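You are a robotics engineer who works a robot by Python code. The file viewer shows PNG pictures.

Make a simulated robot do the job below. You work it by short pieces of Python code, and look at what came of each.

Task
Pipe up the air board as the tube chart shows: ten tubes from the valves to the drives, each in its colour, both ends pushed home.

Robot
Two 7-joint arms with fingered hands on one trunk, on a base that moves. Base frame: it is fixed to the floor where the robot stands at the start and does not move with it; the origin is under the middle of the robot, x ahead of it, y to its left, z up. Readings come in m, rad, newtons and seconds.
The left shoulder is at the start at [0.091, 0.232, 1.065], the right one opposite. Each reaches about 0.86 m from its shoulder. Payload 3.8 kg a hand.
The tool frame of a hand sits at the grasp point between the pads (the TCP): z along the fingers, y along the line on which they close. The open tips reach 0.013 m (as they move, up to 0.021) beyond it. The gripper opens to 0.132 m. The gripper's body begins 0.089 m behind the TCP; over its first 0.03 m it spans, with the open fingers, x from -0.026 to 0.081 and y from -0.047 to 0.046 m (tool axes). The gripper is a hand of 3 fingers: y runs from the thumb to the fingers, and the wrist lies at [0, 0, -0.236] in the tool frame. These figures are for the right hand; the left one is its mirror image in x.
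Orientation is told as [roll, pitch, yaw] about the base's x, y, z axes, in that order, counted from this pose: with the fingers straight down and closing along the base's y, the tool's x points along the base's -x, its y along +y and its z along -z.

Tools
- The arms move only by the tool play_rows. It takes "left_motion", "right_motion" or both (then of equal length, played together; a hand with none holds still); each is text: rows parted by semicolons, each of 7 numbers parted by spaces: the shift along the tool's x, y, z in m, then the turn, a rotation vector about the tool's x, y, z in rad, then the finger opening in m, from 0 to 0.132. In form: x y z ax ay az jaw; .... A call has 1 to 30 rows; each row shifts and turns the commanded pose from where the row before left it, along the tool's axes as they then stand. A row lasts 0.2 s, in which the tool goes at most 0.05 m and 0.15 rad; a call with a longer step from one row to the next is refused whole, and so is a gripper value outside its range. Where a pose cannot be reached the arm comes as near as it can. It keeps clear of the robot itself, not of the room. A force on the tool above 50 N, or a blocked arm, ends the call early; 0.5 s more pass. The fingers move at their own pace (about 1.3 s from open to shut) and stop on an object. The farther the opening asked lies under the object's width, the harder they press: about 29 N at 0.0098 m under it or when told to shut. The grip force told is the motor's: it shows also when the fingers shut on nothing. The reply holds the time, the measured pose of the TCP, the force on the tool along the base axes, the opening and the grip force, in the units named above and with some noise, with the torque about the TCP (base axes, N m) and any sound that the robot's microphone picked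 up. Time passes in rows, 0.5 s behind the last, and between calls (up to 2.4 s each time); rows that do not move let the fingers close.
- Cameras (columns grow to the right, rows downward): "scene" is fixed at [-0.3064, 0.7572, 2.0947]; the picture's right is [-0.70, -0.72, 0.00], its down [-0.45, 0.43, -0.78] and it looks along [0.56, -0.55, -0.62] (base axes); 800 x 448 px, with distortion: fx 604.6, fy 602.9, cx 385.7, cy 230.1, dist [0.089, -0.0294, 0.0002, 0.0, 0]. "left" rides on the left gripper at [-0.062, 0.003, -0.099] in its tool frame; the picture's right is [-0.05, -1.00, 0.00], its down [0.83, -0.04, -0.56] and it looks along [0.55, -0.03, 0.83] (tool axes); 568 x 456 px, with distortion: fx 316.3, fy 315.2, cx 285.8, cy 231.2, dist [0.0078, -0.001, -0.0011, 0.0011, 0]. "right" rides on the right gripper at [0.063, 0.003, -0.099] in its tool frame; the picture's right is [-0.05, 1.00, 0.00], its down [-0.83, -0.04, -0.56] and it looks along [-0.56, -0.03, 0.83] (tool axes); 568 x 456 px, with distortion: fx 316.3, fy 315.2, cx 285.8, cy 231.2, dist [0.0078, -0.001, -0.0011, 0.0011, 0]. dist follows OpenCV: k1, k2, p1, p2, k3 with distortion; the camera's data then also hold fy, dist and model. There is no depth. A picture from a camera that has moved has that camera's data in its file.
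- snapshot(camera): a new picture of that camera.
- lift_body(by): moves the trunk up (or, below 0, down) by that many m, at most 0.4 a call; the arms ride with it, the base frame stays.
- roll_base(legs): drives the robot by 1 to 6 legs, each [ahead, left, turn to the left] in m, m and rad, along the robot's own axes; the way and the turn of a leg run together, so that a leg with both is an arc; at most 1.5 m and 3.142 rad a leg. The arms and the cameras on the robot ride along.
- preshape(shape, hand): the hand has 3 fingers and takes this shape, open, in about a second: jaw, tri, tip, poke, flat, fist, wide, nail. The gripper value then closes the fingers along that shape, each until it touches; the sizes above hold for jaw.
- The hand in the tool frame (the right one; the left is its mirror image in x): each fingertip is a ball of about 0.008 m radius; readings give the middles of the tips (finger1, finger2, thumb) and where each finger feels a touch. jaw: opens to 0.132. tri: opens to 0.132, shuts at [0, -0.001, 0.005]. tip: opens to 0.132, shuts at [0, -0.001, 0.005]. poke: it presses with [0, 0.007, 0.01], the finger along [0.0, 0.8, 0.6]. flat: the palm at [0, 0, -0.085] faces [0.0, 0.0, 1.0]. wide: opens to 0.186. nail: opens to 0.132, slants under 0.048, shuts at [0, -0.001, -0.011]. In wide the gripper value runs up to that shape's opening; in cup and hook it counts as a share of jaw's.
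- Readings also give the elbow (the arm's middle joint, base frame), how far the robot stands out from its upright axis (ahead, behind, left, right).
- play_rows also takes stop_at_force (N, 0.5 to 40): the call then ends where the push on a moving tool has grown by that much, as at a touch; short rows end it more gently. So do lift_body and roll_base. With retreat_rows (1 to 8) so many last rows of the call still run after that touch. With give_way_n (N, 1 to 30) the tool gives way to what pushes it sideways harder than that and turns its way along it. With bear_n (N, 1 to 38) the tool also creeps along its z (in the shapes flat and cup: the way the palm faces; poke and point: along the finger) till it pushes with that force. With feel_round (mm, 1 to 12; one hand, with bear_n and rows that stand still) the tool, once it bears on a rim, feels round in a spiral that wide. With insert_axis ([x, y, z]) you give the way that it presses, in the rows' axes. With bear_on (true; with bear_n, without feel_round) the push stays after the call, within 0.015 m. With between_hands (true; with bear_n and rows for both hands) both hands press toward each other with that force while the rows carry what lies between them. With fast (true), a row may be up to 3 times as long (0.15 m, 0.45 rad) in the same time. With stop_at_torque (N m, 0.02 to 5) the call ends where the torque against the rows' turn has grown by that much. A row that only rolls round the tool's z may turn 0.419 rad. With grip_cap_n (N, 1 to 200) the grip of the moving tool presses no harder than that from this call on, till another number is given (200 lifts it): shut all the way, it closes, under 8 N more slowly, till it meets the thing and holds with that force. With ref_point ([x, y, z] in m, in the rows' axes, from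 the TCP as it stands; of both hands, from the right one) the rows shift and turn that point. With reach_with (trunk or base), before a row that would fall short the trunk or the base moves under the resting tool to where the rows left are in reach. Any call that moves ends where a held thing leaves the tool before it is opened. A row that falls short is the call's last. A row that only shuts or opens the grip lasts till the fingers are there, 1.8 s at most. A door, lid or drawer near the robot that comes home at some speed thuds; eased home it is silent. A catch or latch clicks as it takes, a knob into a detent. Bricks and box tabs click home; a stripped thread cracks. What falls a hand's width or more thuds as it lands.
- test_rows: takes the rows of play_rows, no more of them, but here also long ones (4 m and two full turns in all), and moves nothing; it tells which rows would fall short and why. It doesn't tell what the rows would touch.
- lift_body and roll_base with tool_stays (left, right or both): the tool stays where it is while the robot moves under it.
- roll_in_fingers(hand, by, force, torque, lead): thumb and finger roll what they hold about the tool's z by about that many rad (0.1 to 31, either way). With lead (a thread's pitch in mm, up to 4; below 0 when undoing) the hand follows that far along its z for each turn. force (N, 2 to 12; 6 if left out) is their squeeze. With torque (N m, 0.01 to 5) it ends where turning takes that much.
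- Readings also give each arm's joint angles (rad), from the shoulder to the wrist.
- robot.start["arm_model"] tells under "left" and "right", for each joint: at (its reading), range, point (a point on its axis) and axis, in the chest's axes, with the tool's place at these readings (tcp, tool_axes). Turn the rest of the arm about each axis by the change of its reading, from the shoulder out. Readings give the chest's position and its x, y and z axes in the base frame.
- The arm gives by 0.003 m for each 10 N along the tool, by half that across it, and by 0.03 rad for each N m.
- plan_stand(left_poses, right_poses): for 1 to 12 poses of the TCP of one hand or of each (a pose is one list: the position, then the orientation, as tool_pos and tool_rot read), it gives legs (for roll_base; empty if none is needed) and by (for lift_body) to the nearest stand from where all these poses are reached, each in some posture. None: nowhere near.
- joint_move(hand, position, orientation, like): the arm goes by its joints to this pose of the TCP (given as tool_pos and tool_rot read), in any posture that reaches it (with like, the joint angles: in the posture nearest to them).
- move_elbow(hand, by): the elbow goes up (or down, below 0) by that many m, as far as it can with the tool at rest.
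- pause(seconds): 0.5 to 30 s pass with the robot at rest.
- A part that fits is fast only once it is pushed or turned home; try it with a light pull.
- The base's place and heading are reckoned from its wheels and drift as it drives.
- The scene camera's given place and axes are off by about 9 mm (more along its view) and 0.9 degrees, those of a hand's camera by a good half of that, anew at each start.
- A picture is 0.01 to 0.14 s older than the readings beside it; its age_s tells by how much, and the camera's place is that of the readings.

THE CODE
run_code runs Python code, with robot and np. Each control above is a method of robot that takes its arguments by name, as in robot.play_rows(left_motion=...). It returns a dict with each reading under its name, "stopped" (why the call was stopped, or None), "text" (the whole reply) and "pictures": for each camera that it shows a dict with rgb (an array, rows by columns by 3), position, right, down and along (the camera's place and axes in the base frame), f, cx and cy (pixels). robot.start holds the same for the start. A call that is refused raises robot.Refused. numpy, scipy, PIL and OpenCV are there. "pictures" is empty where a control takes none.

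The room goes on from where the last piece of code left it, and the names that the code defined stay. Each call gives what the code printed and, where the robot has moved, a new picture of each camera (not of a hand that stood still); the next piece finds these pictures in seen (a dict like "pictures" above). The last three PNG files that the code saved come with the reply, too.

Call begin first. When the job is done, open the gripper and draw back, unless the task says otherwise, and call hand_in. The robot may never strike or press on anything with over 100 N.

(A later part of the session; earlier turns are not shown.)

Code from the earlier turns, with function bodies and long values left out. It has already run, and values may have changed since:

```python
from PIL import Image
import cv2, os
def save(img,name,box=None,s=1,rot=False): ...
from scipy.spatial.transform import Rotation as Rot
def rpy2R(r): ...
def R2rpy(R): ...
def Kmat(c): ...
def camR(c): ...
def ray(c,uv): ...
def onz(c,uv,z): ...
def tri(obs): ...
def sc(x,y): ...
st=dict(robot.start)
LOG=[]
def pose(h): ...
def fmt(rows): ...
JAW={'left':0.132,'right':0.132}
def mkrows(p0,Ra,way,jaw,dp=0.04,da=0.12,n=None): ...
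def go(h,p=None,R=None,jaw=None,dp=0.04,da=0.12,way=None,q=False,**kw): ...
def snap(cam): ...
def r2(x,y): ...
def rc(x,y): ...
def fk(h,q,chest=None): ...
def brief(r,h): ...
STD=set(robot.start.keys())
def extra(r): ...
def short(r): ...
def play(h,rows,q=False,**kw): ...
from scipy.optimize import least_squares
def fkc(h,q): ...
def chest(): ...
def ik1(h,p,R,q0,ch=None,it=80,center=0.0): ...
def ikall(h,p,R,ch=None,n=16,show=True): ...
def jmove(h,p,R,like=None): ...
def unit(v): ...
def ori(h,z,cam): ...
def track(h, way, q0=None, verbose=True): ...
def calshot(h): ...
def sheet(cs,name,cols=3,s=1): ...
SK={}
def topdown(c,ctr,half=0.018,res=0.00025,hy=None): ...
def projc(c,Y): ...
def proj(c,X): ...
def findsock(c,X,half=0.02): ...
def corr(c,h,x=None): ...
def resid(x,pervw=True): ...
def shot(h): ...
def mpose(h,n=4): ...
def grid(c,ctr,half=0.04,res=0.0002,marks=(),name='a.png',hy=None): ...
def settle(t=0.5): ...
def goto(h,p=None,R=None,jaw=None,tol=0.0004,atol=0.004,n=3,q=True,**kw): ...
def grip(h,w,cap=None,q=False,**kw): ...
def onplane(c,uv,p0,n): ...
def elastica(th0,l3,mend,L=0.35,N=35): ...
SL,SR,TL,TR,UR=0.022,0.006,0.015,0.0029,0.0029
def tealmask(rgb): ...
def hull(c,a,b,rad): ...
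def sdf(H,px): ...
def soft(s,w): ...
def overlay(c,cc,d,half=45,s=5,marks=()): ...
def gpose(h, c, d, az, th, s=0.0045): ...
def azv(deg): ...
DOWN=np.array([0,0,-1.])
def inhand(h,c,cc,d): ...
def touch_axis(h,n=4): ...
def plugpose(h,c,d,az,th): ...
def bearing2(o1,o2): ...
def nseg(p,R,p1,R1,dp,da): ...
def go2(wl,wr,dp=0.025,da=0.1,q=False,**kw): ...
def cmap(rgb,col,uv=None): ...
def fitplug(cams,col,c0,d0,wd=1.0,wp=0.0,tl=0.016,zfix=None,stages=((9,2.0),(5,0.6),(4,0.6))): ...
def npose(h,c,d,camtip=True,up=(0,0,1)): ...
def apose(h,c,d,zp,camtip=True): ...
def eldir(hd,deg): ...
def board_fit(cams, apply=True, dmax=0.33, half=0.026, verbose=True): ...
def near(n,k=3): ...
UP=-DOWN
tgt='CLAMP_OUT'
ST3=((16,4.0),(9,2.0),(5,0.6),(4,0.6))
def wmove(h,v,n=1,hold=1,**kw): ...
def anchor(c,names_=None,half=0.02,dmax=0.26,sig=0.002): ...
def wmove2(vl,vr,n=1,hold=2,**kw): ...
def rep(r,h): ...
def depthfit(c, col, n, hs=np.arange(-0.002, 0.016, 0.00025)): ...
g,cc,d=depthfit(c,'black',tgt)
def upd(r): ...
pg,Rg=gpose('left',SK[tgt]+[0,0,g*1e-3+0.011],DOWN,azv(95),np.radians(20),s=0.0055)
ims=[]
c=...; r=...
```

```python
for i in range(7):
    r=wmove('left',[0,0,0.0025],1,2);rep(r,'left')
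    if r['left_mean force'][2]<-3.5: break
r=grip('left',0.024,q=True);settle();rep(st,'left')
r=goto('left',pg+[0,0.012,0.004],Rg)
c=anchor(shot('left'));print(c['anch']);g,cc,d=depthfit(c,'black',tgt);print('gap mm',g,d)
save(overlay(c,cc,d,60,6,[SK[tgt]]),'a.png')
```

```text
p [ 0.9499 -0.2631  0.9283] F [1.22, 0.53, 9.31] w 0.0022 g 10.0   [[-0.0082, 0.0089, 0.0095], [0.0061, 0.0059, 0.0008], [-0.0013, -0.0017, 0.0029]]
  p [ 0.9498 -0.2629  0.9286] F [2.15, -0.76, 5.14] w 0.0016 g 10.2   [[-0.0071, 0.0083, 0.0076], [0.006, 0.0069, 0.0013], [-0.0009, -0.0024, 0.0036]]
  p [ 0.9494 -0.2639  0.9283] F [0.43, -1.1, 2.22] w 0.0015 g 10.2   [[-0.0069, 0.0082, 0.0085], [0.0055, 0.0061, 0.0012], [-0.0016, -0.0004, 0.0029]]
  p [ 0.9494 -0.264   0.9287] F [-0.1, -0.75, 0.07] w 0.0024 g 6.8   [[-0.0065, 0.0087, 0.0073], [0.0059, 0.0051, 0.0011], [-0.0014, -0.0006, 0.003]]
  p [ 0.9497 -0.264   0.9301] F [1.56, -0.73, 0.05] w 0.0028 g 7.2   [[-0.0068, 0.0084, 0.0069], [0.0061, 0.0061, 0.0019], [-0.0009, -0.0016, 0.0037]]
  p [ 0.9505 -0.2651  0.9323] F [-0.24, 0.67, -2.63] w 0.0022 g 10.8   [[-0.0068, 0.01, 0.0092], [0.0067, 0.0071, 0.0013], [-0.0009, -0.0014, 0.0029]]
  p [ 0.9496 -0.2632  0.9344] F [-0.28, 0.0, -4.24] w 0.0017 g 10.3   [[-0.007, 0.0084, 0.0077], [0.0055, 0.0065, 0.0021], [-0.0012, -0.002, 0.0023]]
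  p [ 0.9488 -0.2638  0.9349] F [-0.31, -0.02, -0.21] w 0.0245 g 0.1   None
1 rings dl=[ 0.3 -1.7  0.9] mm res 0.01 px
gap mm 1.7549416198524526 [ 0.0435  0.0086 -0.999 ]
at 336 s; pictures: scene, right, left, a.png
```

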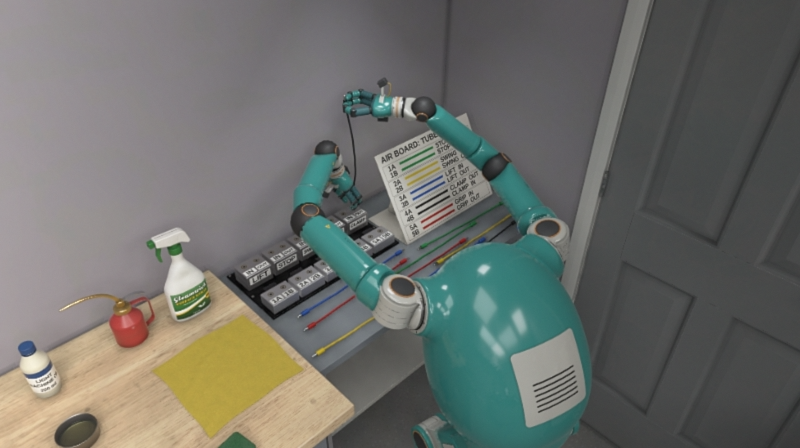

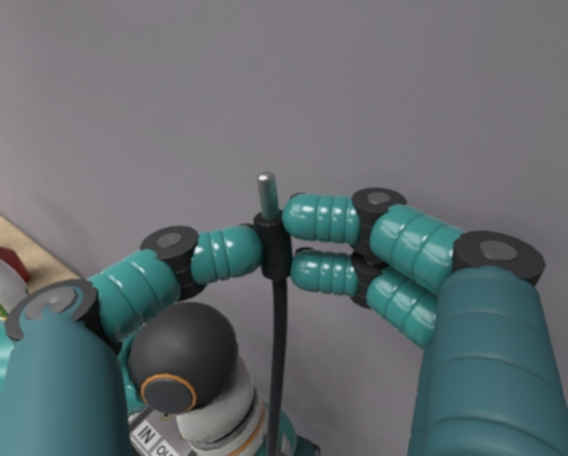

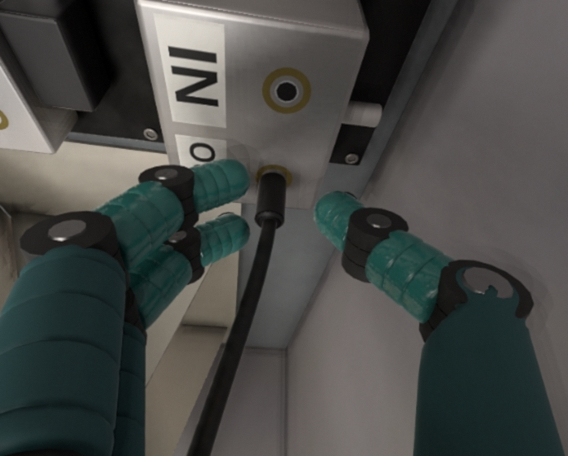

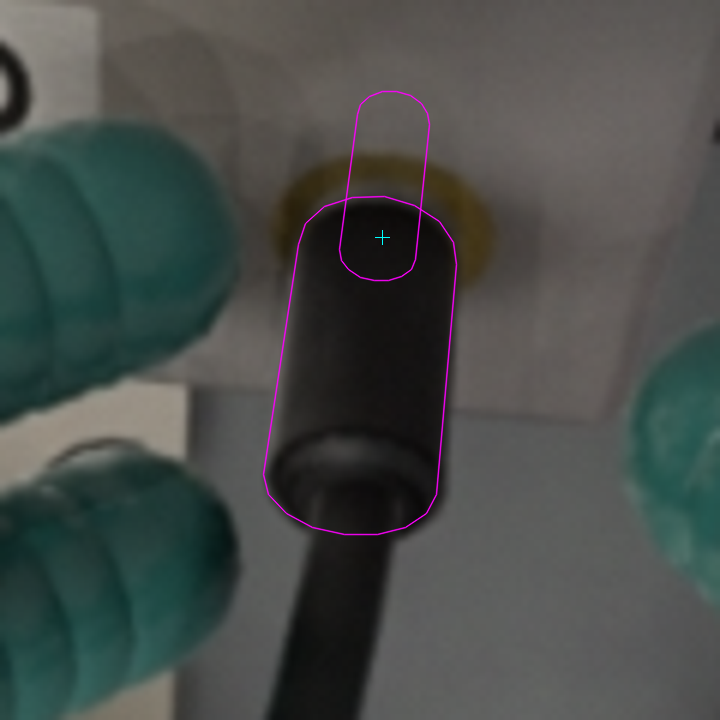

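```python
pg,Rg=gpose('left',SK[tgt]+[0,0,g*1e-3+0.011],DOWN,azv(95),np.radians(20),s=0.0065)
r=goto('left',pg-c['dl'],Rg)
r=grip('left',0.001,cap=10)
for i in range(8):
    r=wmove('left',[0,0,-0.003],1,2);rep(r,'left')
    if r['stopped'] or r['left_mean force'][2]>16: break
r=wmove('left',[0,0,r['left_mean force'][2]*0.0007],3,2);rep(r,'left')
r=grip('left',0.024,q=True)
r=goto('left',pg+[0,0.012,0.004],Rg)
c=anchor(shot('left'));print(c['anch']);g,cc,d=depthfit(c,'black',tgt);print('gap mm',g,d)
ims=[overlay(c,cc,d,60,5,[SK[tgt]])]
pv,Rv=gpose('left',SK[tgt]+[0,0,0.02],DOWN,azv(130),np.radians(42))
r=go('left',way=[(pg+[0,0.04,0.01],Rg),(pv+azv(130)*0.04+[0,0,0.008],Rv)],jaw=0.05,q=True);settle()
c=anchor(shot('left'));print(c['anch']);g,cc,d=depthfit(c,'black',tgt);print('gap mm',g,d)
ims.append(overlay(c,cc,None,60,5,[SK[tgt]]));save(np.hstack(ims),'a.png')
```

```text
left t=340.9 p=[ 0.9487 -0.2628  0.9335] rpy=[-0.002  0.349  1.66 ] F=[-0.2, 0.1, 0.0] T=[0.04, 0.03, -0.01] w=0.0027 g=7.3
    left_mean force : [-0.35, -0.07, 0.14]
    left_touch : [[-0.0069, 0.0061, 0.0079], [0.0059, 0.005, 0.0033], [-0.0011, -0.0035, 0.0033]]
    right_mean force : [-0.02, 0.06, 0.29]
    right_touch : [[0.011, 0.0049, -0.0102], [-0.0104, 0.0055, -0.011], [-0.0002, -0.006, -0.011]]
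    tips [[-0.0117, 0.0103, 0.0048], [0.0116, 0.0063, 0.0049], [-0.0005, -0.0099, 0.0034]]
  p [ 0.9487 -0.2622  0.9321] F [0.98, -0.39, 3.18] w 0.0020 g 10.0   [[-0.0064, 0.0069, 0.0093], [0.0057, 0.005, 0.003], [-0.0007, -0.0035, 0.0037]]
  p [ 0.9475 -0.2632  0.9328] F [0.35, -0.21, 7.51] w 0.0031 g 10.0   [[-0.0081, 0.0074, 0.0101], [0.0063, 0.0054, 0.0023], [-0.0011, -0.0028, 0.0038]]
  p [ 0.9469 -0.2628  0.9304] F [0.86, 0.48, 10.6] w 0.0036 g 9.4   [[-0.0067, 0.0068, 0.0099], [0.0061, 0.0054, 0.0026], [-0.0004, -0.0031, 0.0034]]
  p [ 0.9478 -0.2638  0.9282] F [0.19, 1.35, 11.94] w 0.0038 g 10.3   [[-0.0083, 0.0075, 0.011], [0.0052, 0.0048, 0.0022], [0.0, -0.0033, 0.0024]]
  p [ 0.9479 -0.2638  0.928 ] F [-0.14, 1.1, 16.07] w 0.0038 g 10.1   [[-0.01, 0.0086, 0.0113], [0.0063, 0.0054, 0.0019], [-0.0003, -0.0028, 0.0036]]
  p [ 0.9486 -0.2627  0.9288] F [0.78, -0.26, 1.59] w 0.0032 g 7.0   [[-0.0067, 0.0068, 0.0083], [0.0068, 0.0049, 0.003], [-0.0006, -0.0027, 0.0032]]
1 rings dl=[ 0.2 -1.3  0.8] mm res 0.02 px
gap mm -0.8384104016327001 [ 0.0376  0.0443 -0.9983]
2 rings dl=[ 0.6 -0.5 -0.4] mm res 0.04 px
gap mm -1.103578799287721 [ 0.0102  0.0104 -0.9999]
at 353 s; pictures: scene, left, a.png
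```

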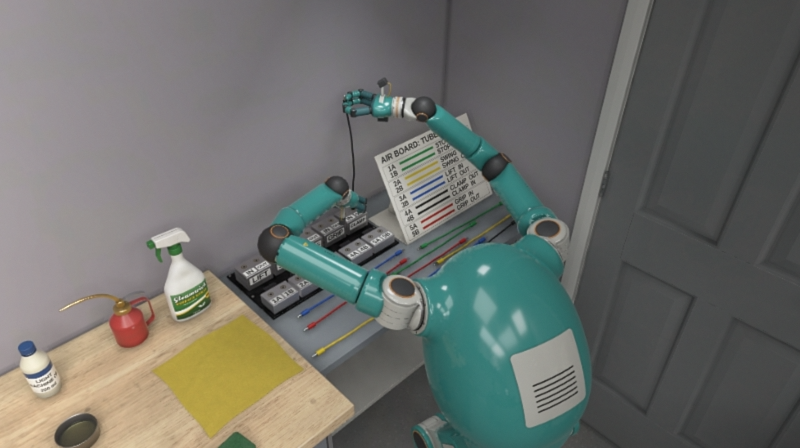

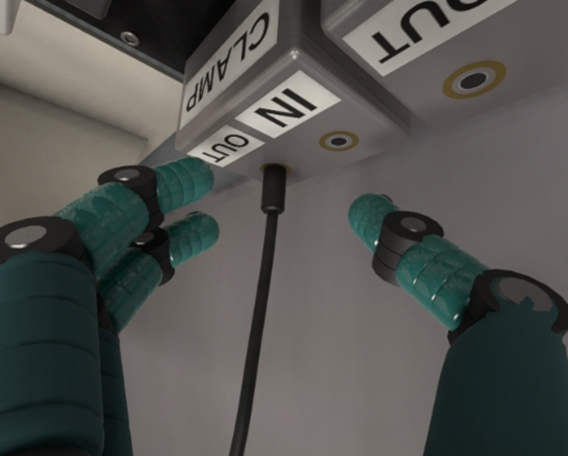

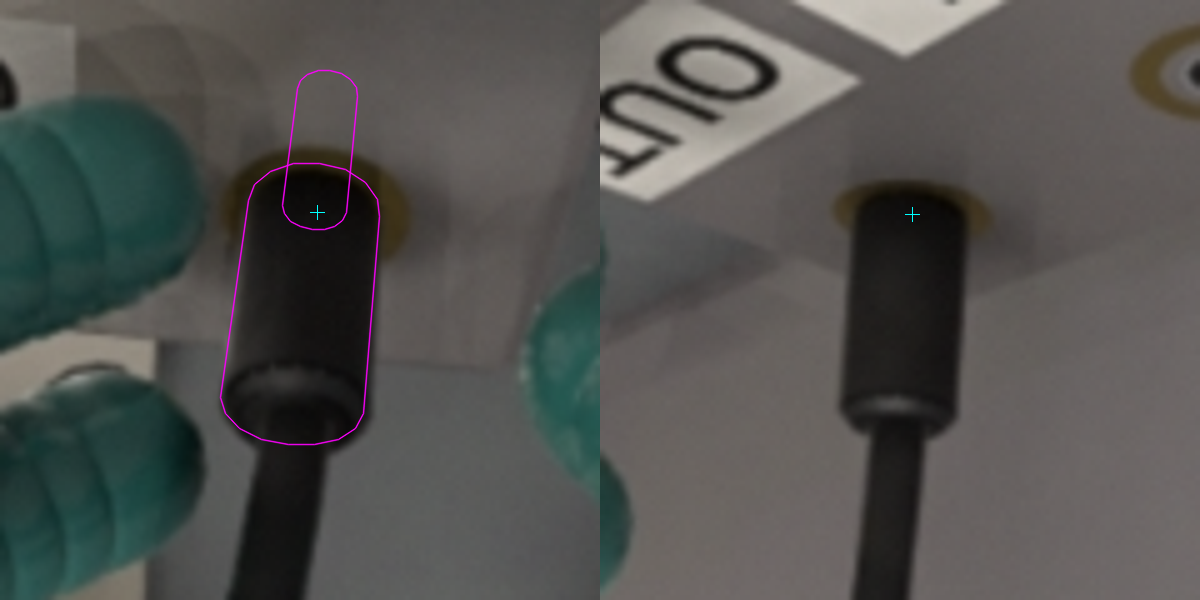

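```python
from scipy.optimize import minimize
def rod(cons,th_init=None,l=0.15,mend=0.3,L=0.345,N=30,thend=None):
    # planar tube clamped upright at the origin; cons: list of (arc length, x, z); the plug adds 11 mm to its centre and 37 to its tip
    ds=np.r_[np.full(N,L/N),0.011,0.026];S=np.cumsum(ds);l3=l**3
    mass=np.r_[np.full(N,L/N),mend,0];wts=np.cumsum(mass[::-1])[::-1]-np.r_[mass[:N]/2,0,0]
    def full(th): return np.r_[th,th[-1],th[-1]]
    def E(th):
        t=full(th);d=np.diff(np.r_[np.pi/2,th]);k=np.ones(N);k[0]=2
        e=0.5*l3*(k*d*d).sum()/ds[0]+(wts*np.sin(t)*ds).sum();gd=l3*k*d/ds[0];g=gd-np.r_[gd[1:],0];gt=wts*np.cos(t)*ds
        for s,x,z in cons:
            m=S<=s+1e-6;ex=(np.cos(t)*ds)[m].sum()-x if x is not None else 0;ez=(np.sin(t)*ds)[m].sum()-z;K=3000
            e+=0.5*K*(ex*ex+ez*ez);gt=gt+K*m*ds*(-ex*np.sin(t)+ez*np.cos(t))
        g=g+gt[:N];g[-1]+=gt[N:].sum()
        if thend is not None: e+=0.5*10*(th[-1]-thend)**2;g[-1]+=10*(th[-1]-thend)
        return e*1e3,g*1e3
    th=minimize(E,np.linspace(1.5,-1.2,N) if th_init is None else th_init,jac=True,method='BFGS').x;t=full(th)
    return np.vstack([[0,0],np.cumsum(np.c_[np.cos(t),np.sin(t)]*ds[:,None],0)]),th,np.r_[0,S]
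th=np.linspace(1.55,1.3,30)
for x,z in [(0.03,0.354),(0.07,0.345),(0.12,0.325),(0.17,0.29),(0.21,0.24),(0.23,0.18),(0.23,0.13),(0.21,0.09),(0.19,0.07),(0.17,0.07),(0.19,0.0),(0.19,-0.016),(0.15,-0.016),(0.137,-0.016),(0.23,-0.016)]:
    xy,th,Sx=rod([(0.356,x,z)],th);print(x,z,'tip elev %.0f'%np.degrees(th[-1]),'top',xy[xy[:,1].argmax()].round(3),'at s=.22',xy[19].round(3),'%.0f'%np.degrees(th[19]))
for sh in (0.18,0.207,0.23):
  for x,z in [(0.10,0.12),(0.10,0.15),(0.07,0.14)]:
    xy,t2,Sx=rod([(sh,x,z)]);print('hanger',sh,x,z,'plug',xy[-2].round(3),'elev %.0f'%np.degrees(t2[-1]),'slope there %.0f'%np.degrees(t2[int(sh/0.0115)]))
```

```text
0.03 0.354 tip elev 80 top [0.034 0.38 ] at s=.22 [0.009 0.218] 83
0.07 0.345 tip elev 67 top [0.08  0.369] at s=.22 [0.021 0.216] 73
0.12 0.325 tip elev 53 top [0.136 0.346] at s=.22 [0.043 0.211] 61
0.17 0.29 tip elev 36 top [0.191 0.305] at s=.22 [0.064 0.202] 47
0.21 0.24 tip elev 16 top [0.235 0.247] at s=.22 [0.082 0.191] 32
0.23 0.18 tip elev -7 top [0.15  0.187] at s=.22 [0.094 0.178] 16
0.23 0.13 tip elev -27 top [0.112 0.168] at s=.22 [0.1   0.168] 4
0.21 0.09 tip elev -47 top [0.098 0.162] at s=.22 [0.098 0.162] -7
0.19 0.07 tip elev -61 top [0.082 0.162] at s=.22 [0.094 0.161] -12
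0.17 0.07 tip elev -67 top [0.07  0.167] at s=.22 [0.082 0.166] -13
0.19 0.0 tip elev -79 top [0.085 0.129] at s=.22 [0.129 0.118] -34
0.19 -0.016 tip elev -81 top [0.093 0.121] at s=.22 [0.136 0.106] -39
0.15 -0.016 tip elev -99 top [0.083 0.128] at s=.22 [0.125 0.112] -44
0.137 -0.016 tip elev -105 top [0.081 0.13 ] at s=.22 [0.123 0.113] -47
0.23 -0.016 tip elev -64 top [0.095 0.108] at s=.22 [0.149 0.093] -34
hanger 0.18 0.1 0.12 plug [ 0.225 -0.003] elev -61 slope there -7
hanger 0.18 0.1 0.15 plug [0.255 0.093] elev -42 slope there 36
hanger 0.18 0.07 0.14 plug [0.205 0.03 ] elev -58 slope there 2
hanger 0.207 0.1 0.12 plug [0.188 0.002] elev -63 slope there -33
hanger 0.207 0.1 0.15 plug [0.215 0.061] elev -51 slope there -10
hanger 0.207 0.07 0.14 plug [0.168 0.031] elev -59 slope there -25
hanger 0.23 0.1 0.12 plug [0.17  0.016] elev -63 slope there -43
hanger 0.23 0.1 0.15 plug [0.192 0.066] elev -52 slope there -25
hanger 0.23 0.07 0.14 plug [0.149 0.043] elev -58 slope there -36
at 353 s; pictures: none, as the robot has not moved
```

```python
p,R=pose('left')
r=go('left',way=[(p+[-0.01,0.05,0.03],R),([0.88,0.06,1.08],ori('left',[0.2,-0.2,-1],[1,0.3,0]))],jaw=0.08);print(r['left_joint angles'],r['left_elbow'])
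drv,val='CLAMP_OUT','4A'
O=SK[drv]+[0,0,0.022];u=unit((SK[val]-SK[drv])*[1,1,0]);zA=np.array([u[1],-u[0],0]);print(u,zA)
path=[(0.03,0.352,80),(0.07,0.343,67),(0.12,0.323,53),(0.17,0.288,36),(0.21,0.24,16),(0.23,0.18,-7),(0.23,0.13,-27),(0.215,0.095,-43)]
wayA=[apose('right',O+u*x+[0,0,z],eldir(u,e),zA) for x,z,e in path]
track('right',wayA[:5]);track('right',wayA)
p,R=pose('right');t=robot.test_rows(right_motion=fmt(mkrows(p,R,wayA,0.0,dp=1,da=2)));print(t['text'][:400])
```

```text
left t=357.5 p=[0.8802 0.0607 1.0793] rpy=[-0.248 -0.134  0.322] F=[0.2, 0.1, -0.3] T=[-0.01, 0.01, -0.03] w=0.0781 g=0.1
    right_touch : [[0.0114, 0.0051, -0.01], [-0.0109, 0.0061, -0.0101], [-0.0005, -0.0061, -0.0107]]
[2.356, 1.667, -1.293, 1.587, -1.225, 1.733, -0.496] [0.6202, 0.2695, 1.1721]
[-0.69    0.7238 -0.    ] [0.7238 0.69   0.    ]
track right min margin 0.48 err 0.0000 [ 1.96  0.66 -0.84  2.04  0.52 -0.9   1.33] [ 0.62 -0.54  1.05]
track right min margin 0.37 err 0.0000 [ 1.86  0.71 -1.23  2.12 -0.03 -0.8   0.74] [ 0.6  -0.56  1.01]
every row is in reach
right fingertips at the last pose, as now bent (base frame): [[0.786, -0.097, 1.029], [0.798, -0.109, 1.047], [0.802, -0.117, 1.02]]
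at 358 s; pictures: scene, left
```

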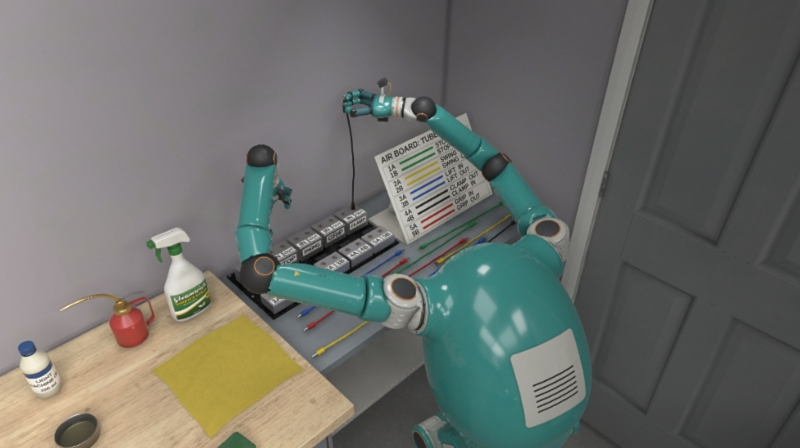

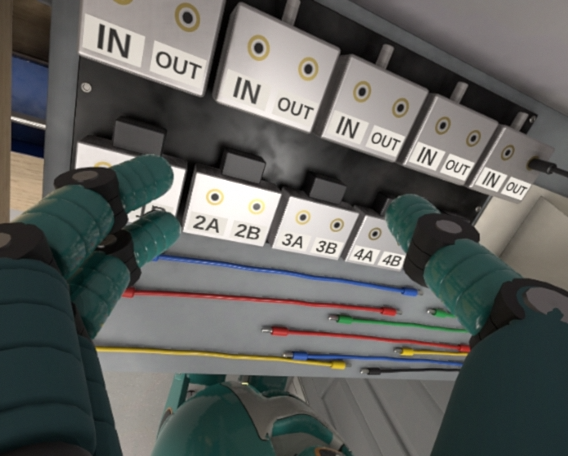

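```python
CH0=np.array([0.737,-0.314,0.85]);CHu=np.array([0.85-0.737,0,1.122-0.85]);CHv=np.array([0,-0.42,0])
def roomdist(Pts):
    Pts=np.atleast_2d(Pts);q=Pts-CH0
    a=np.clip(q@CHu/(CHu@CHu),0,1);b=np.clip(q@CHv/(CHv@CHv),0,1)
    out={'chart':np.linalg.norm(q-np.outer(a,CHu)-np.outer(b,CHv),axis=1),'back':1.045-Pts[:,0],'rwall':Pts[:,1]+0.835}
    def box(lo,hi): return np.linalg.norm(np.maximum(np.maximum(np.array(lo)-Pts,Pts-np.array(hi)),0),axis=1)
    out['shelf']=box((0.533,-0.78,0.8),(1.02,0.21,0.863));out['bench']=box((0.38,0.22,0.8),(1.05,2,0.897))
    out['valves']=box((0.768,-0.29,0.8),(0.84,0.175,0.891));out['drives']=box((0.897,-0.29,0.8),(0.97,0.175,0.911))
    out['bottle']=box((0.83,0.29,0.8),(0.95,0.42,1.17));return out
def clearance(h,q,ch=None):
    cp,cR=ch or chest();pos,R,pts,_=fkc(h,q);pts=pts@cR.T+cp;pos=cp+cR@pos;R=cR@R;sg=1 if h=='right' else -1
    Pts=[];rad=[];nm=[]
    for a,b,r_,n in((pts[1],pts[3],0.055,'upper'),(pts[3],pts[5],0.048,'fore'),(pts[5],pos-R[:,2]*0.115,0.04,'hand')):
        for f in np.linspace(0,1,6): Pts.append(a+(b-a)*f);rad.append(r_);nm.append(n)
    Pts.append(pos+R@[sg*0.068,0,-0.107]);rad.append(0.021);nm.append('cam')
    D=roomdist(np.array(Pts));best=(9,'')
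    for k,v in D.items():
        v=v-np.array(rad);i=v.argmin()
        if v[i]<best[0]: best=(v[i],nm[i]+'-'+k)
    return best
def track(h,way,q0=None,verbose=True,start=None,ch=None):
    p,R=start or pose(h); q=np.array(st[h+'_joint angles']) if q0 is None else q0
    rows=mkrows(p,R,way,0); worst=9; bad=0;cl=(9,'')
    for r_ in rows:
        p=p+R@np.array(r_[:3]); R=R@Rot.from_rotvec(r_[3:6]).as_matrix()
        q,e,m,el=ik1(h,p,R,q,ch,it=14,center=0.1); worst=min(worst,m); bad=max(bad,e);cl=min(cl,clearance(h,q,ch))
    if verbose: print('track',h,'margin %.2f err %.4f clear %.3f %s'%(worst,bad,*cl),q.round(2),el.round(2))
    return worst,bad,q,cl
def sgo(h,way,minclear=0.008,**kw):
    m,e,q,cl=track(h,way,verbose=False)
    if e>0.004 or cl[0]<minclear: track(h,way);raise RuntimeError('path not safe')
    r=go(h,way=way,**{'q':True,**kw})
    if r['stopped'] or short(r): raise RuntimeError('move ended early')
    return r
track('right',wayA)
r=sgo('right',wayA,dp=0.02,da=0.08,q=False);print(r['right_joint angles'],r['right_elbow'])
r=sgo('left',[([0.90,-0.02,1.12],ori('left',[0.1,-0.8,-0.7],[1,0,0]))])
```

```text
track right margin 0.37 err 0.0000 clear 0.096 upper-shelf [ 1.86  0.71 -1.23  2.12 -0.03 -0.8   0.74] [ 0.6  -0.56  1.01]
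right t=366.0 p=[ 0.8065 -0.1005  1.0301] rpy=[ 1.573 -0.753 -0.81 ] F=[0.3, -0.1, 0.2] T=[0.01, 0.0, 0.01] w=0.0071 g=9.3
    right_touch : [[0.0099, 0.0056, -0.0079], [-0.0113, 0.0068, -0.0111], [0.0, -0.0061, -0.0104]]
[1.981, 0.735, -1.368, 2.121, -0.11, -0.819, 0.922] [0.607, -0.5587, 1.0532]
at 368 s; pictures: scene, right, left
```

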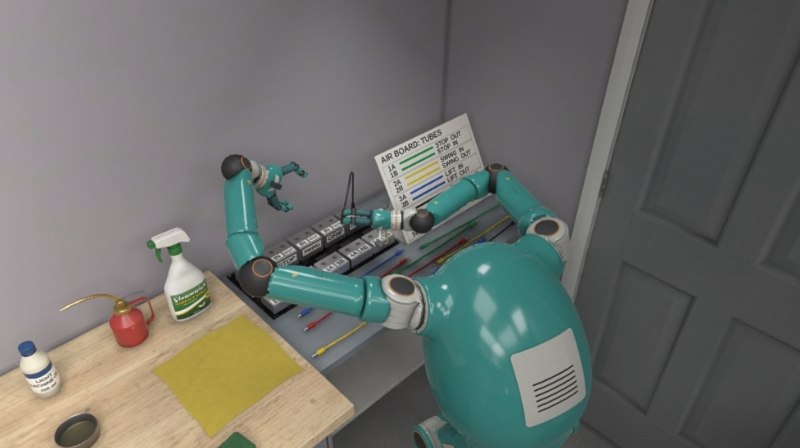

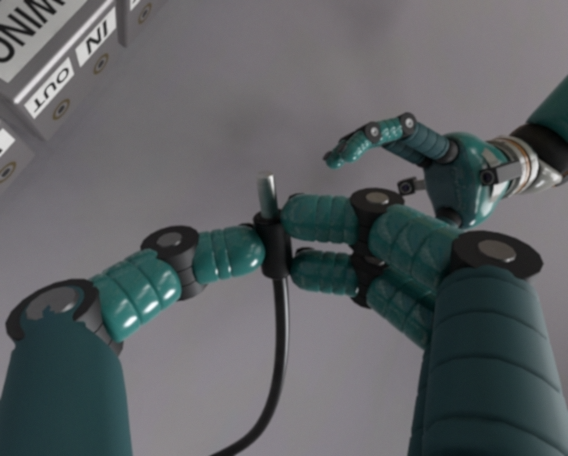

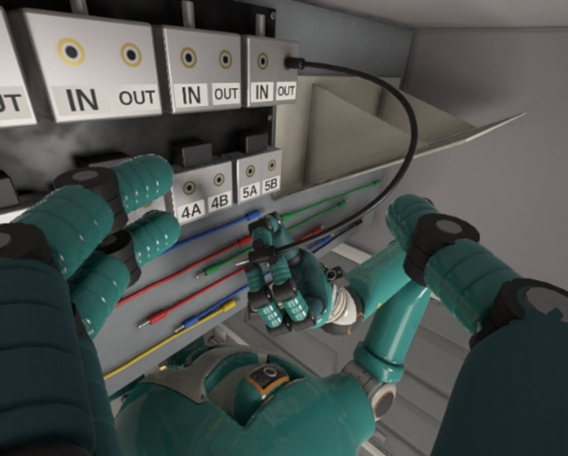

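```python
def drawcurve(c,Pts,s=2):
    im=np.array(Image.fromarray(np.asarray(c['rgb'])).resize((c['rgb'].shape[1]*s,c['rgb'].shape[0]*s),Image.BICUBIC))
    for q in proj(c,Pts): cv2.circle(im,(int((q[0]+.5)*s),int((q[1]+.5)*s)),2,(255,0,255),-1)
    return im
xy,th,Sx=rod([(0.356,0.215,0.095)],thend=np.radians(-43));W=O+np.outer(xy[:,0],u)+np.outer(xy[:,1],UP)
c=shot('left');a=drawcurve(c,W,1)
print(W[16],np.degrees(th[16]))
Rh=ori('left',[0,-0.25,-1],-u)
way=[([0.90,-0.10,1.16],ori('left',[0.1,-0.4,-1],[1,-0.3,0])),(W[16]+[0,0.008,0.055],Rh)]
track('left',way)
p,R=pose('left');t=robot.test_rows(left_motion=fmt(mkrows(p,R,way+[(W[16]+[0,-0.007,-0.03],Rh)],0.08,dp=1,da=2)));print(t['text'][:400])
save(a,'a.png')
```

```text
[ 0.9023 -0.2192  1.0905] 15.422743562416962
track left margin 0.14 err 0.0000 clear 0.065 cam-back [ 2.56  0.81 -1.39  0.76 -1.12  1.86 -1.48] [0.7  0.02 1.23]
every row is in reach
left fingertips at the last pose, as now bent (base frame): [[0.944, -0.205, 1.049], [0.928, -0.188, 1.045], [0.867, -0.262, 1.065]]
at 368 s; pictures: scene, a.png
```

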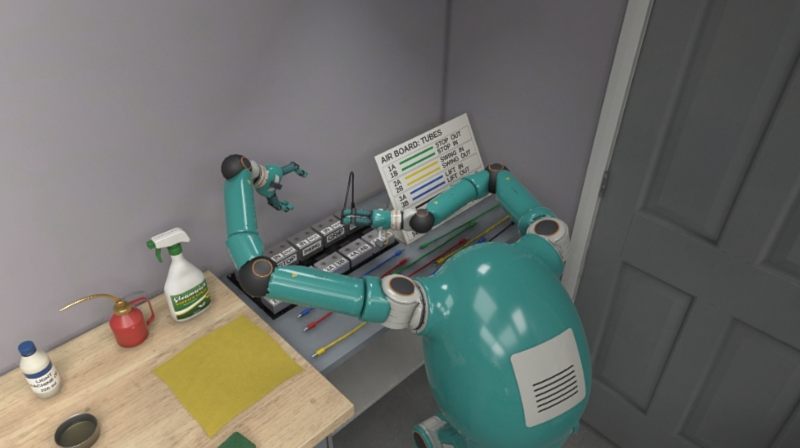

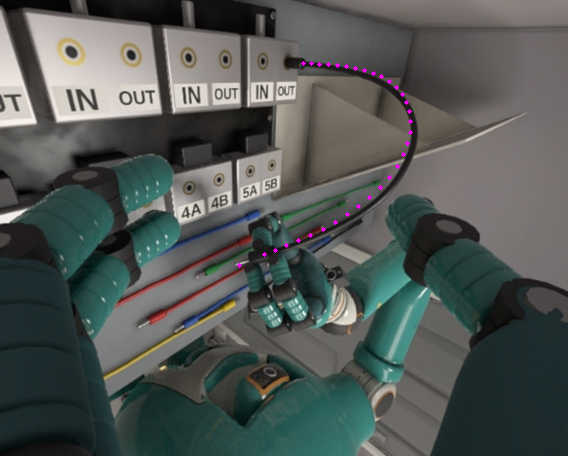

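```python
r=upd(robot.preshape(shape='nail',hand='left'));JAW['left']=0.132
r=sgo('left',way,jaw=0.045);settle()
c=shot('left');a=drawcurve(c,W,1)
pr=W[16]-Rh@[0,0,-0.011-0.024]
r=sgo('left',[(pr,Rh)],dp=0.015);settle()
c=shot('left');b=drawcurve(c,W,1);save(np.hstack([a,b]),'a.png')
```

```text
at 374 s; pictures: scene, left, a.png
```

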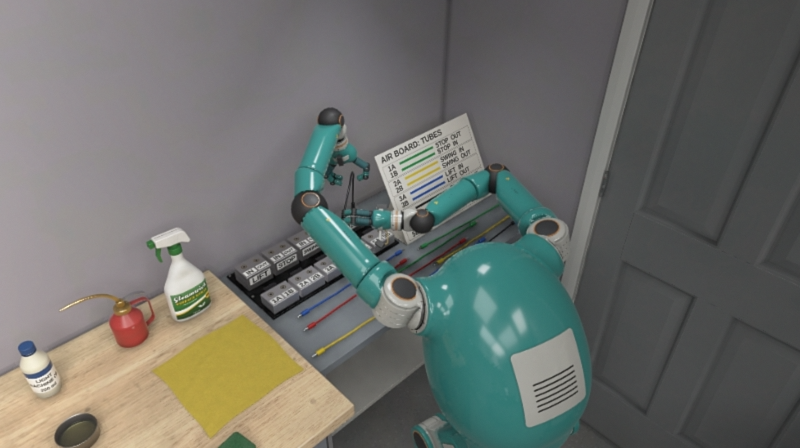

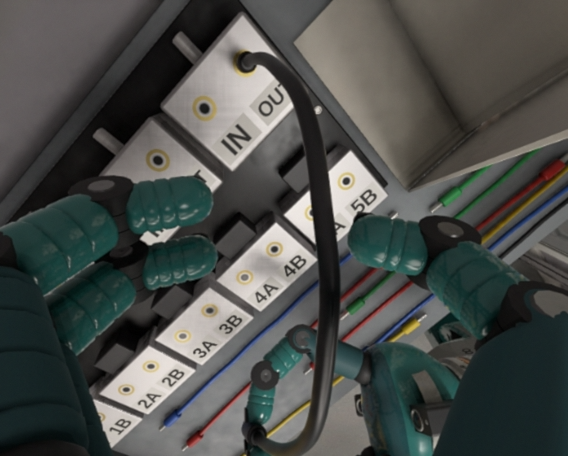

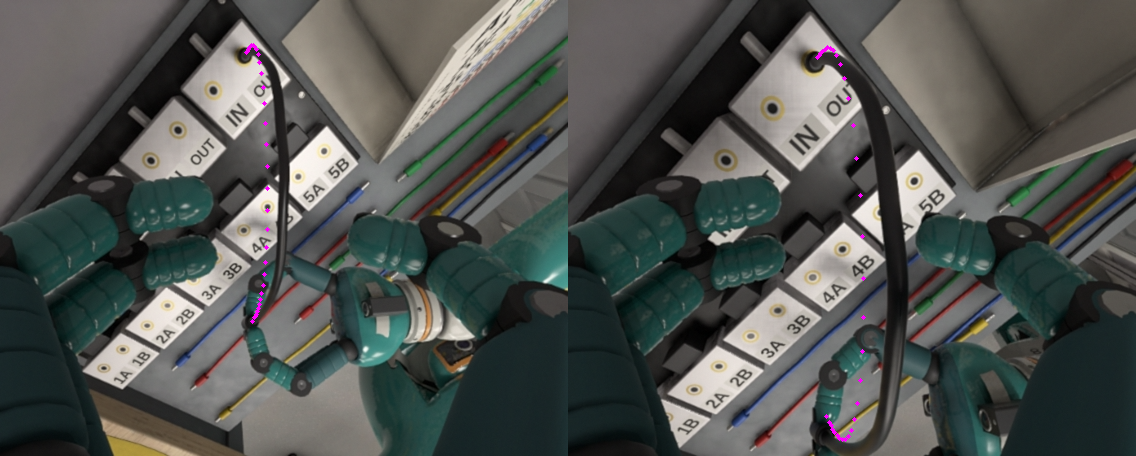

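```python
r=play('left',[[0,-0.005,0,0,0,0,0.045]],q=True)
r=grip('left',0.0,cap=4)
a=snap('left')
r=wmove('left',[0,0,0.011],2,1)
b=snap('left')
sheet([a,b],'a.png',2)
```

```text
left t=376.9 p=[ 0.8996 -0.2295  1.0555] rpy=[-0.179 -0.176 -0.78 ] F=[-0.4, 0.2, -0.9] T=[-0.02, -0.01, -0.03] w=0.0000 g=3.6
    left_mean force : [-0.07, -0.14, 0.03]
    right_mean force : [-0.04, 0.1, 0.07]
    right_touch : [[0.0097, 0.0055, -0.0089], [-0.0118, 0.0062, -0.0101], [0.0002, -0.0057, -0.0096]]
    tips [[-0.0121, 0.0034, -0.0107], [0.0119, 0.003, -0.0109], [0.0002, -0.0076, -0.0118]]
at 378 s; pictures: scene, left, a.png
```

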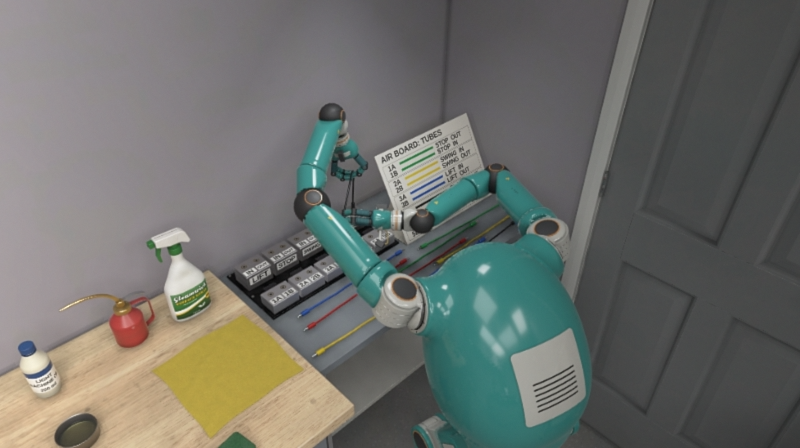

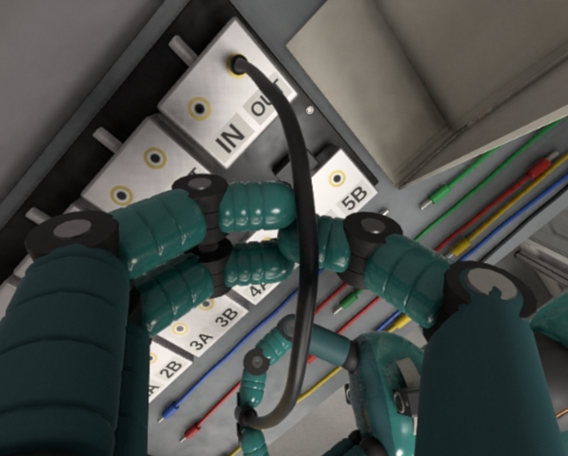

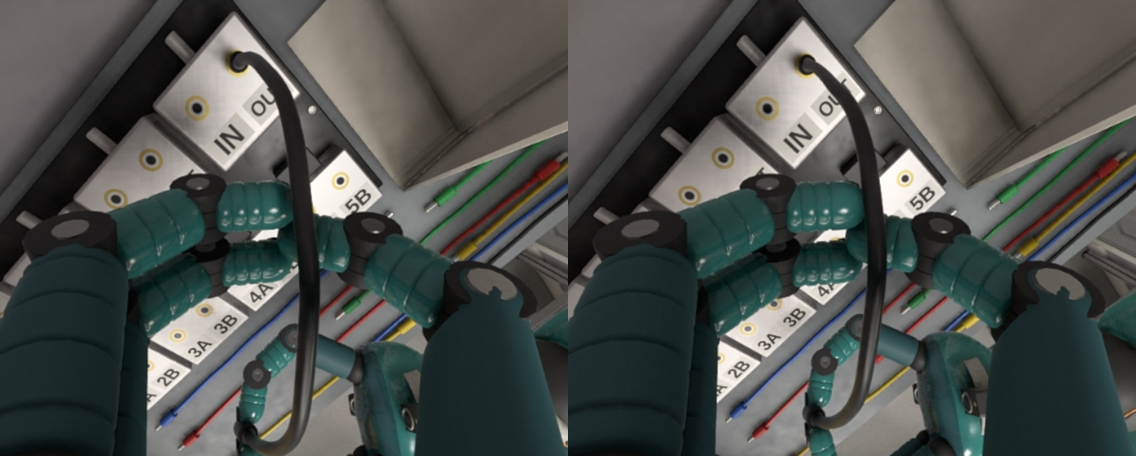

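```python
r=play('right',[[0,0,0,0,0,0,w] for w in (0.012,0.018,0.025,0.035,0.045,0.045)])
a=snap('right')
r=play('right',[[0,0,-0.01,0,0,0,0.045]]*4);settle(1)
b=shot('right');c=shot('left');sheet([a,b],'a.png',2)
```

```text
right t=380.9 p=[ 0.8055 -0.1004  1.0288] rpy=[ 1.573 -0.752 -0.81 ] F=[0.2, -0.1, 0.6] T=[0.0, 0.04, -0.02] w=0.0433 g=0.1
    left_mean force : [-0.04, 0.03, 0.1]
    right_mean force : [-0.01, -0.15, -0.07]
right t=382.6 p=[ 0.7762 -0.1283  1.0308] rpy=[ 1.573 -0.752 -0.81 ] F=[-0.8, 0.4, 0.5] T=[0.01, -0.01, 0.02] w=0.0433 g=0.1
at 385 s; pictures: scene, right, a.png
```

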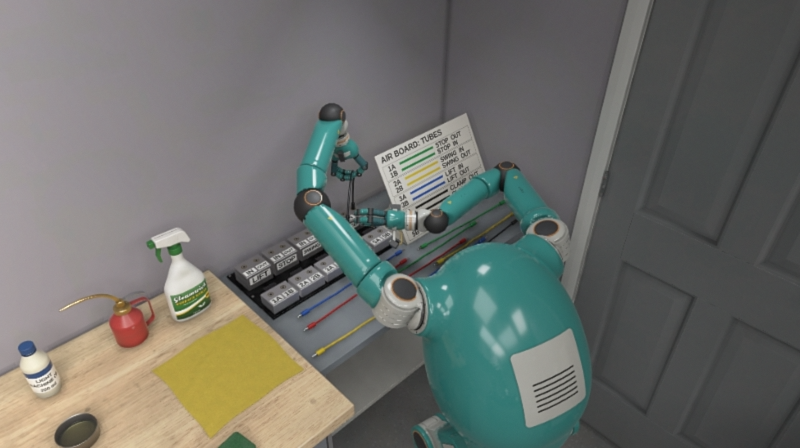

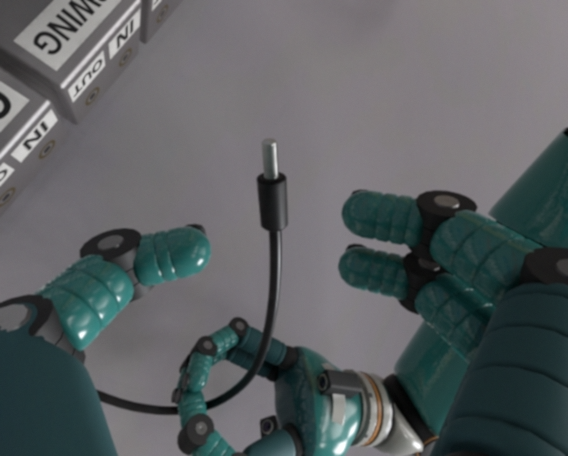

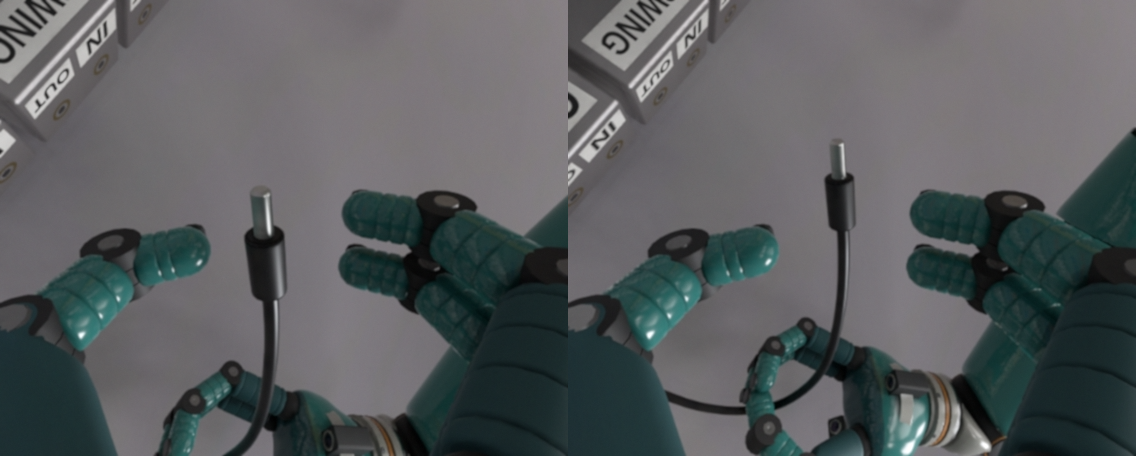

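```python
HP=np.array([0,-0.002,-0.0225])   # where the tube lies on the closed nail fingers
p,R=pose('right')
Rv=ori('right',[0.55,0.2,-1],azv(200))
r=sgo('right',[(p-R[:,2]*0.04,R),([0.735,-0.17,1.03],Rv)]);print(r['right_joint angles'],r['right_elbow'])
r=upd(robot.preshape(shape='jaw',hand='right'));JAW['right']=0.132
Rh=ori('left',-azv(70)*np.tan(np.radians(28))+DOWN,-u)
r=sgo('left',[(O+u*0.085+[0,0,0.13]-Rh@HP,Rh)],dp=0.01,da=0.05);settle(1)
c=shot('right');cl=shot('left')
xy,t2,Sx=rod([(0.185,0.085,0.13)]);W=O+np.outer(xy[:,0],u)+np.outer(xy[:,1],UP);print(W[-2],np.degrees(t2[-1]))
save(np.hstack([drawcurve(c,W,1),drawcurve(cl,W,1)]),'a.png')
```

```text
[2.677, 0.744, -1.48, 1.913, 1.693, -1.216, -0.36] [0.5614, -0.5074, 1.2585]
[ 0.8094 -0.1218  0.942 ] -61.257099711498604
at 395 s; pictures: scene, right, left, a.png
```

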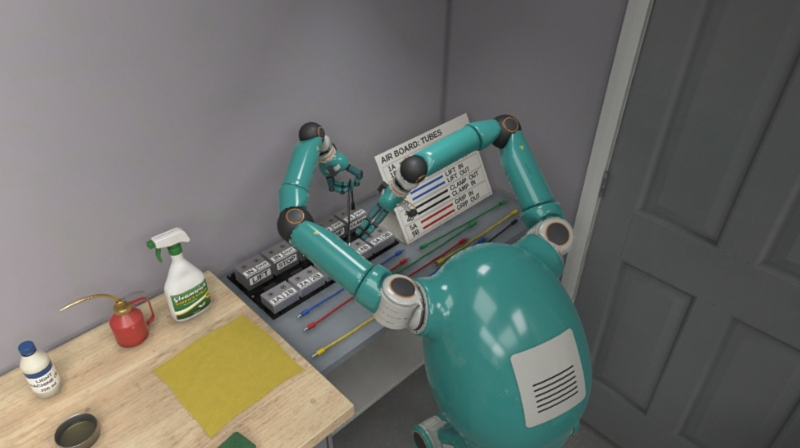

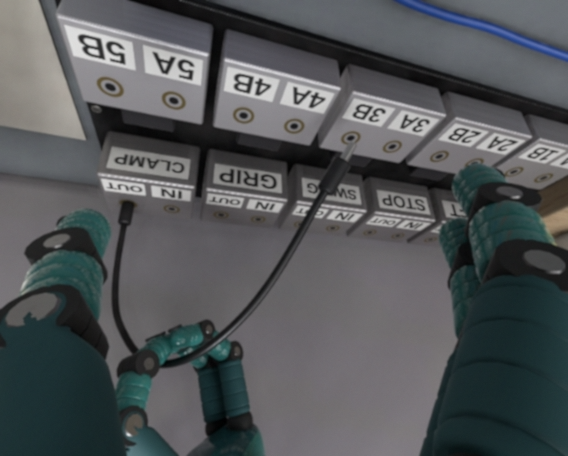

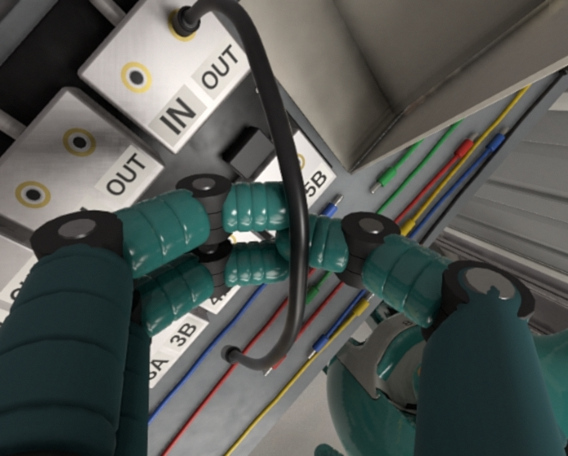

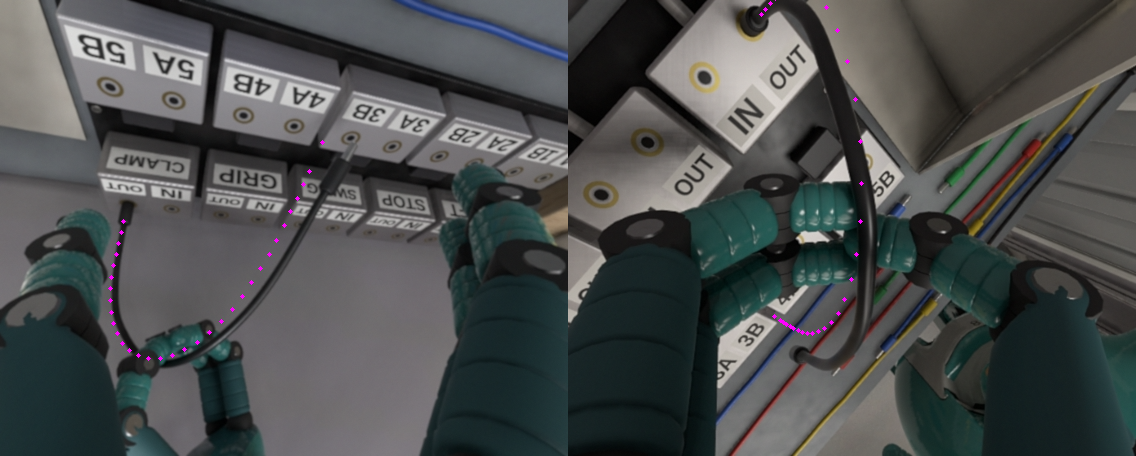

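```python
c0,res=tri([(c,(334,175)),(cl,(232,354))]);print(c0,res)
t1=onplane(c,(352,145),c0,zA);d0=unit(t1-c0);print(d0)
def catchpose(h,cc,d,azf,th,s=0.0055):
    # the hand pose which, once the plug is turned upright, leans toward azf
    ax=np.cross(DOWN,d);Q=Rot.from_rotvec(unit(ax)*np.arccos(np.clip(-d[2],-1,1))).as_matrix() if np.linalg.norm(ax)>1e-6 else np.eye(3)
    return gpose(h,cc,d,Q@azv(azf),np.radians(th),s)
def test(h,way,jaw=None):
    p,R=pose(h);t=robot.test_rows(**{h+'_motion':fmt(mkrows(p,R,way,JAW[h] if jaw is None else jaw,dp=1,da=2))});return t['text'].split('\n')[0][:260]
for azf in (160,180,200):
    pg,Rg=catchpose('right',c0,d0,azf,27);cs=Rg[:,0]*np.cos(0.47)-Rg[:,2]*np.sin(0.47)
    way=[(pg+cs*0.05,Rg),(pg,Rg)];track('right',way);print(azf,test('right',way,0.03))
```

```text
[ 0.7871 -0.1132  0.9597] [0.0006312086412306833, 0.0006312086412306526]
[-0.3966  0.4161 -0.8182]
track right margin 0.36 err 0.0000 clear 0.092 fore-chart [ 2.31  0.4  -1.19  1.24  1.84 -1.51 -0.03] [ 0.63 -0.43  1.13]
160 every row is in reach
track right margin 0.38 err 0.0000 clear 0.075 fore-chart [ 2.22  0.5  -1.14  1.39  1.81 -1.37 -0.31] [ 0.63 -0.47  1.11]
180 every row is in reach
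track right margin 0.41 err 0.0000 clear 0.057 fore-chart [ 2.13  0.57 -1.1   1.46  1.84 -1.26 -0.66] [ 0.63 -0.5   1.09]
200 every row is in reach
at 398 s; pictures: scene
```

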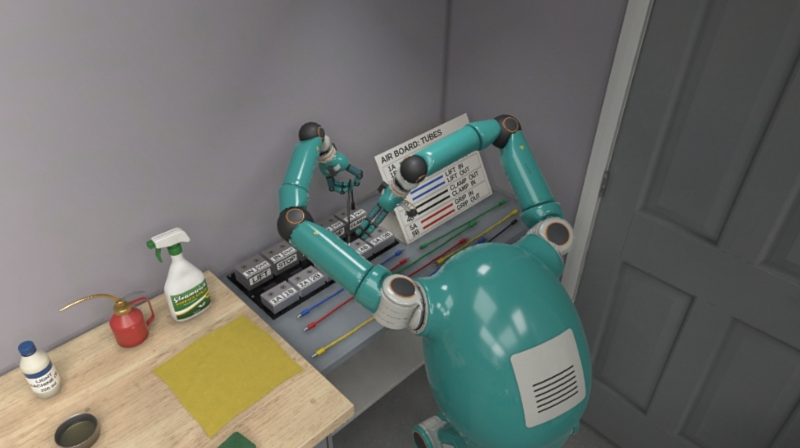

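```python
def prepose(h,pg,Rg,th,back=0.045,up=0.008):
    sg=1 if h=='right' else -1;t=np.radians(th);cs=sg*Rg[:,0]*np.cos(t)-Rg[:,2]*np.sin(t);ax=sg*Rg[:,0]*np.sin(t)+Rg[:,2]*np.cos(t)
    return pg+cs*back-ax*up,Rg
cams=[]
for azf in (215,170):
    pg,Rg=catchpose('right',c0,d0,azf,33)
    r=sgo('right',[prepose('right',pg,Rg,33)],jaw=0.05);settle();cams.append(anchor(shot('right')));print(cams[-1]['anch'])
cc,d,e=fitplug(cams,'black',c0,d0,stages=ST3);print(cc,d,e)
save(np.hstack([overlay(c,cc,d,55,5) for c in cams]),'a.png')
```

```text
3 rings dl=[ 0.1  0.  -0.5] mm res 0.06 px
3 rings dl=[-0.3 -0.6 -0.6] mm res 0.34 px
[ 0.7885 -0.1137  0.9576] [-0.3991  0.4528 -0.7974] 0.38424711533292183
at 405 s; pictures: scene, right, a.png
```

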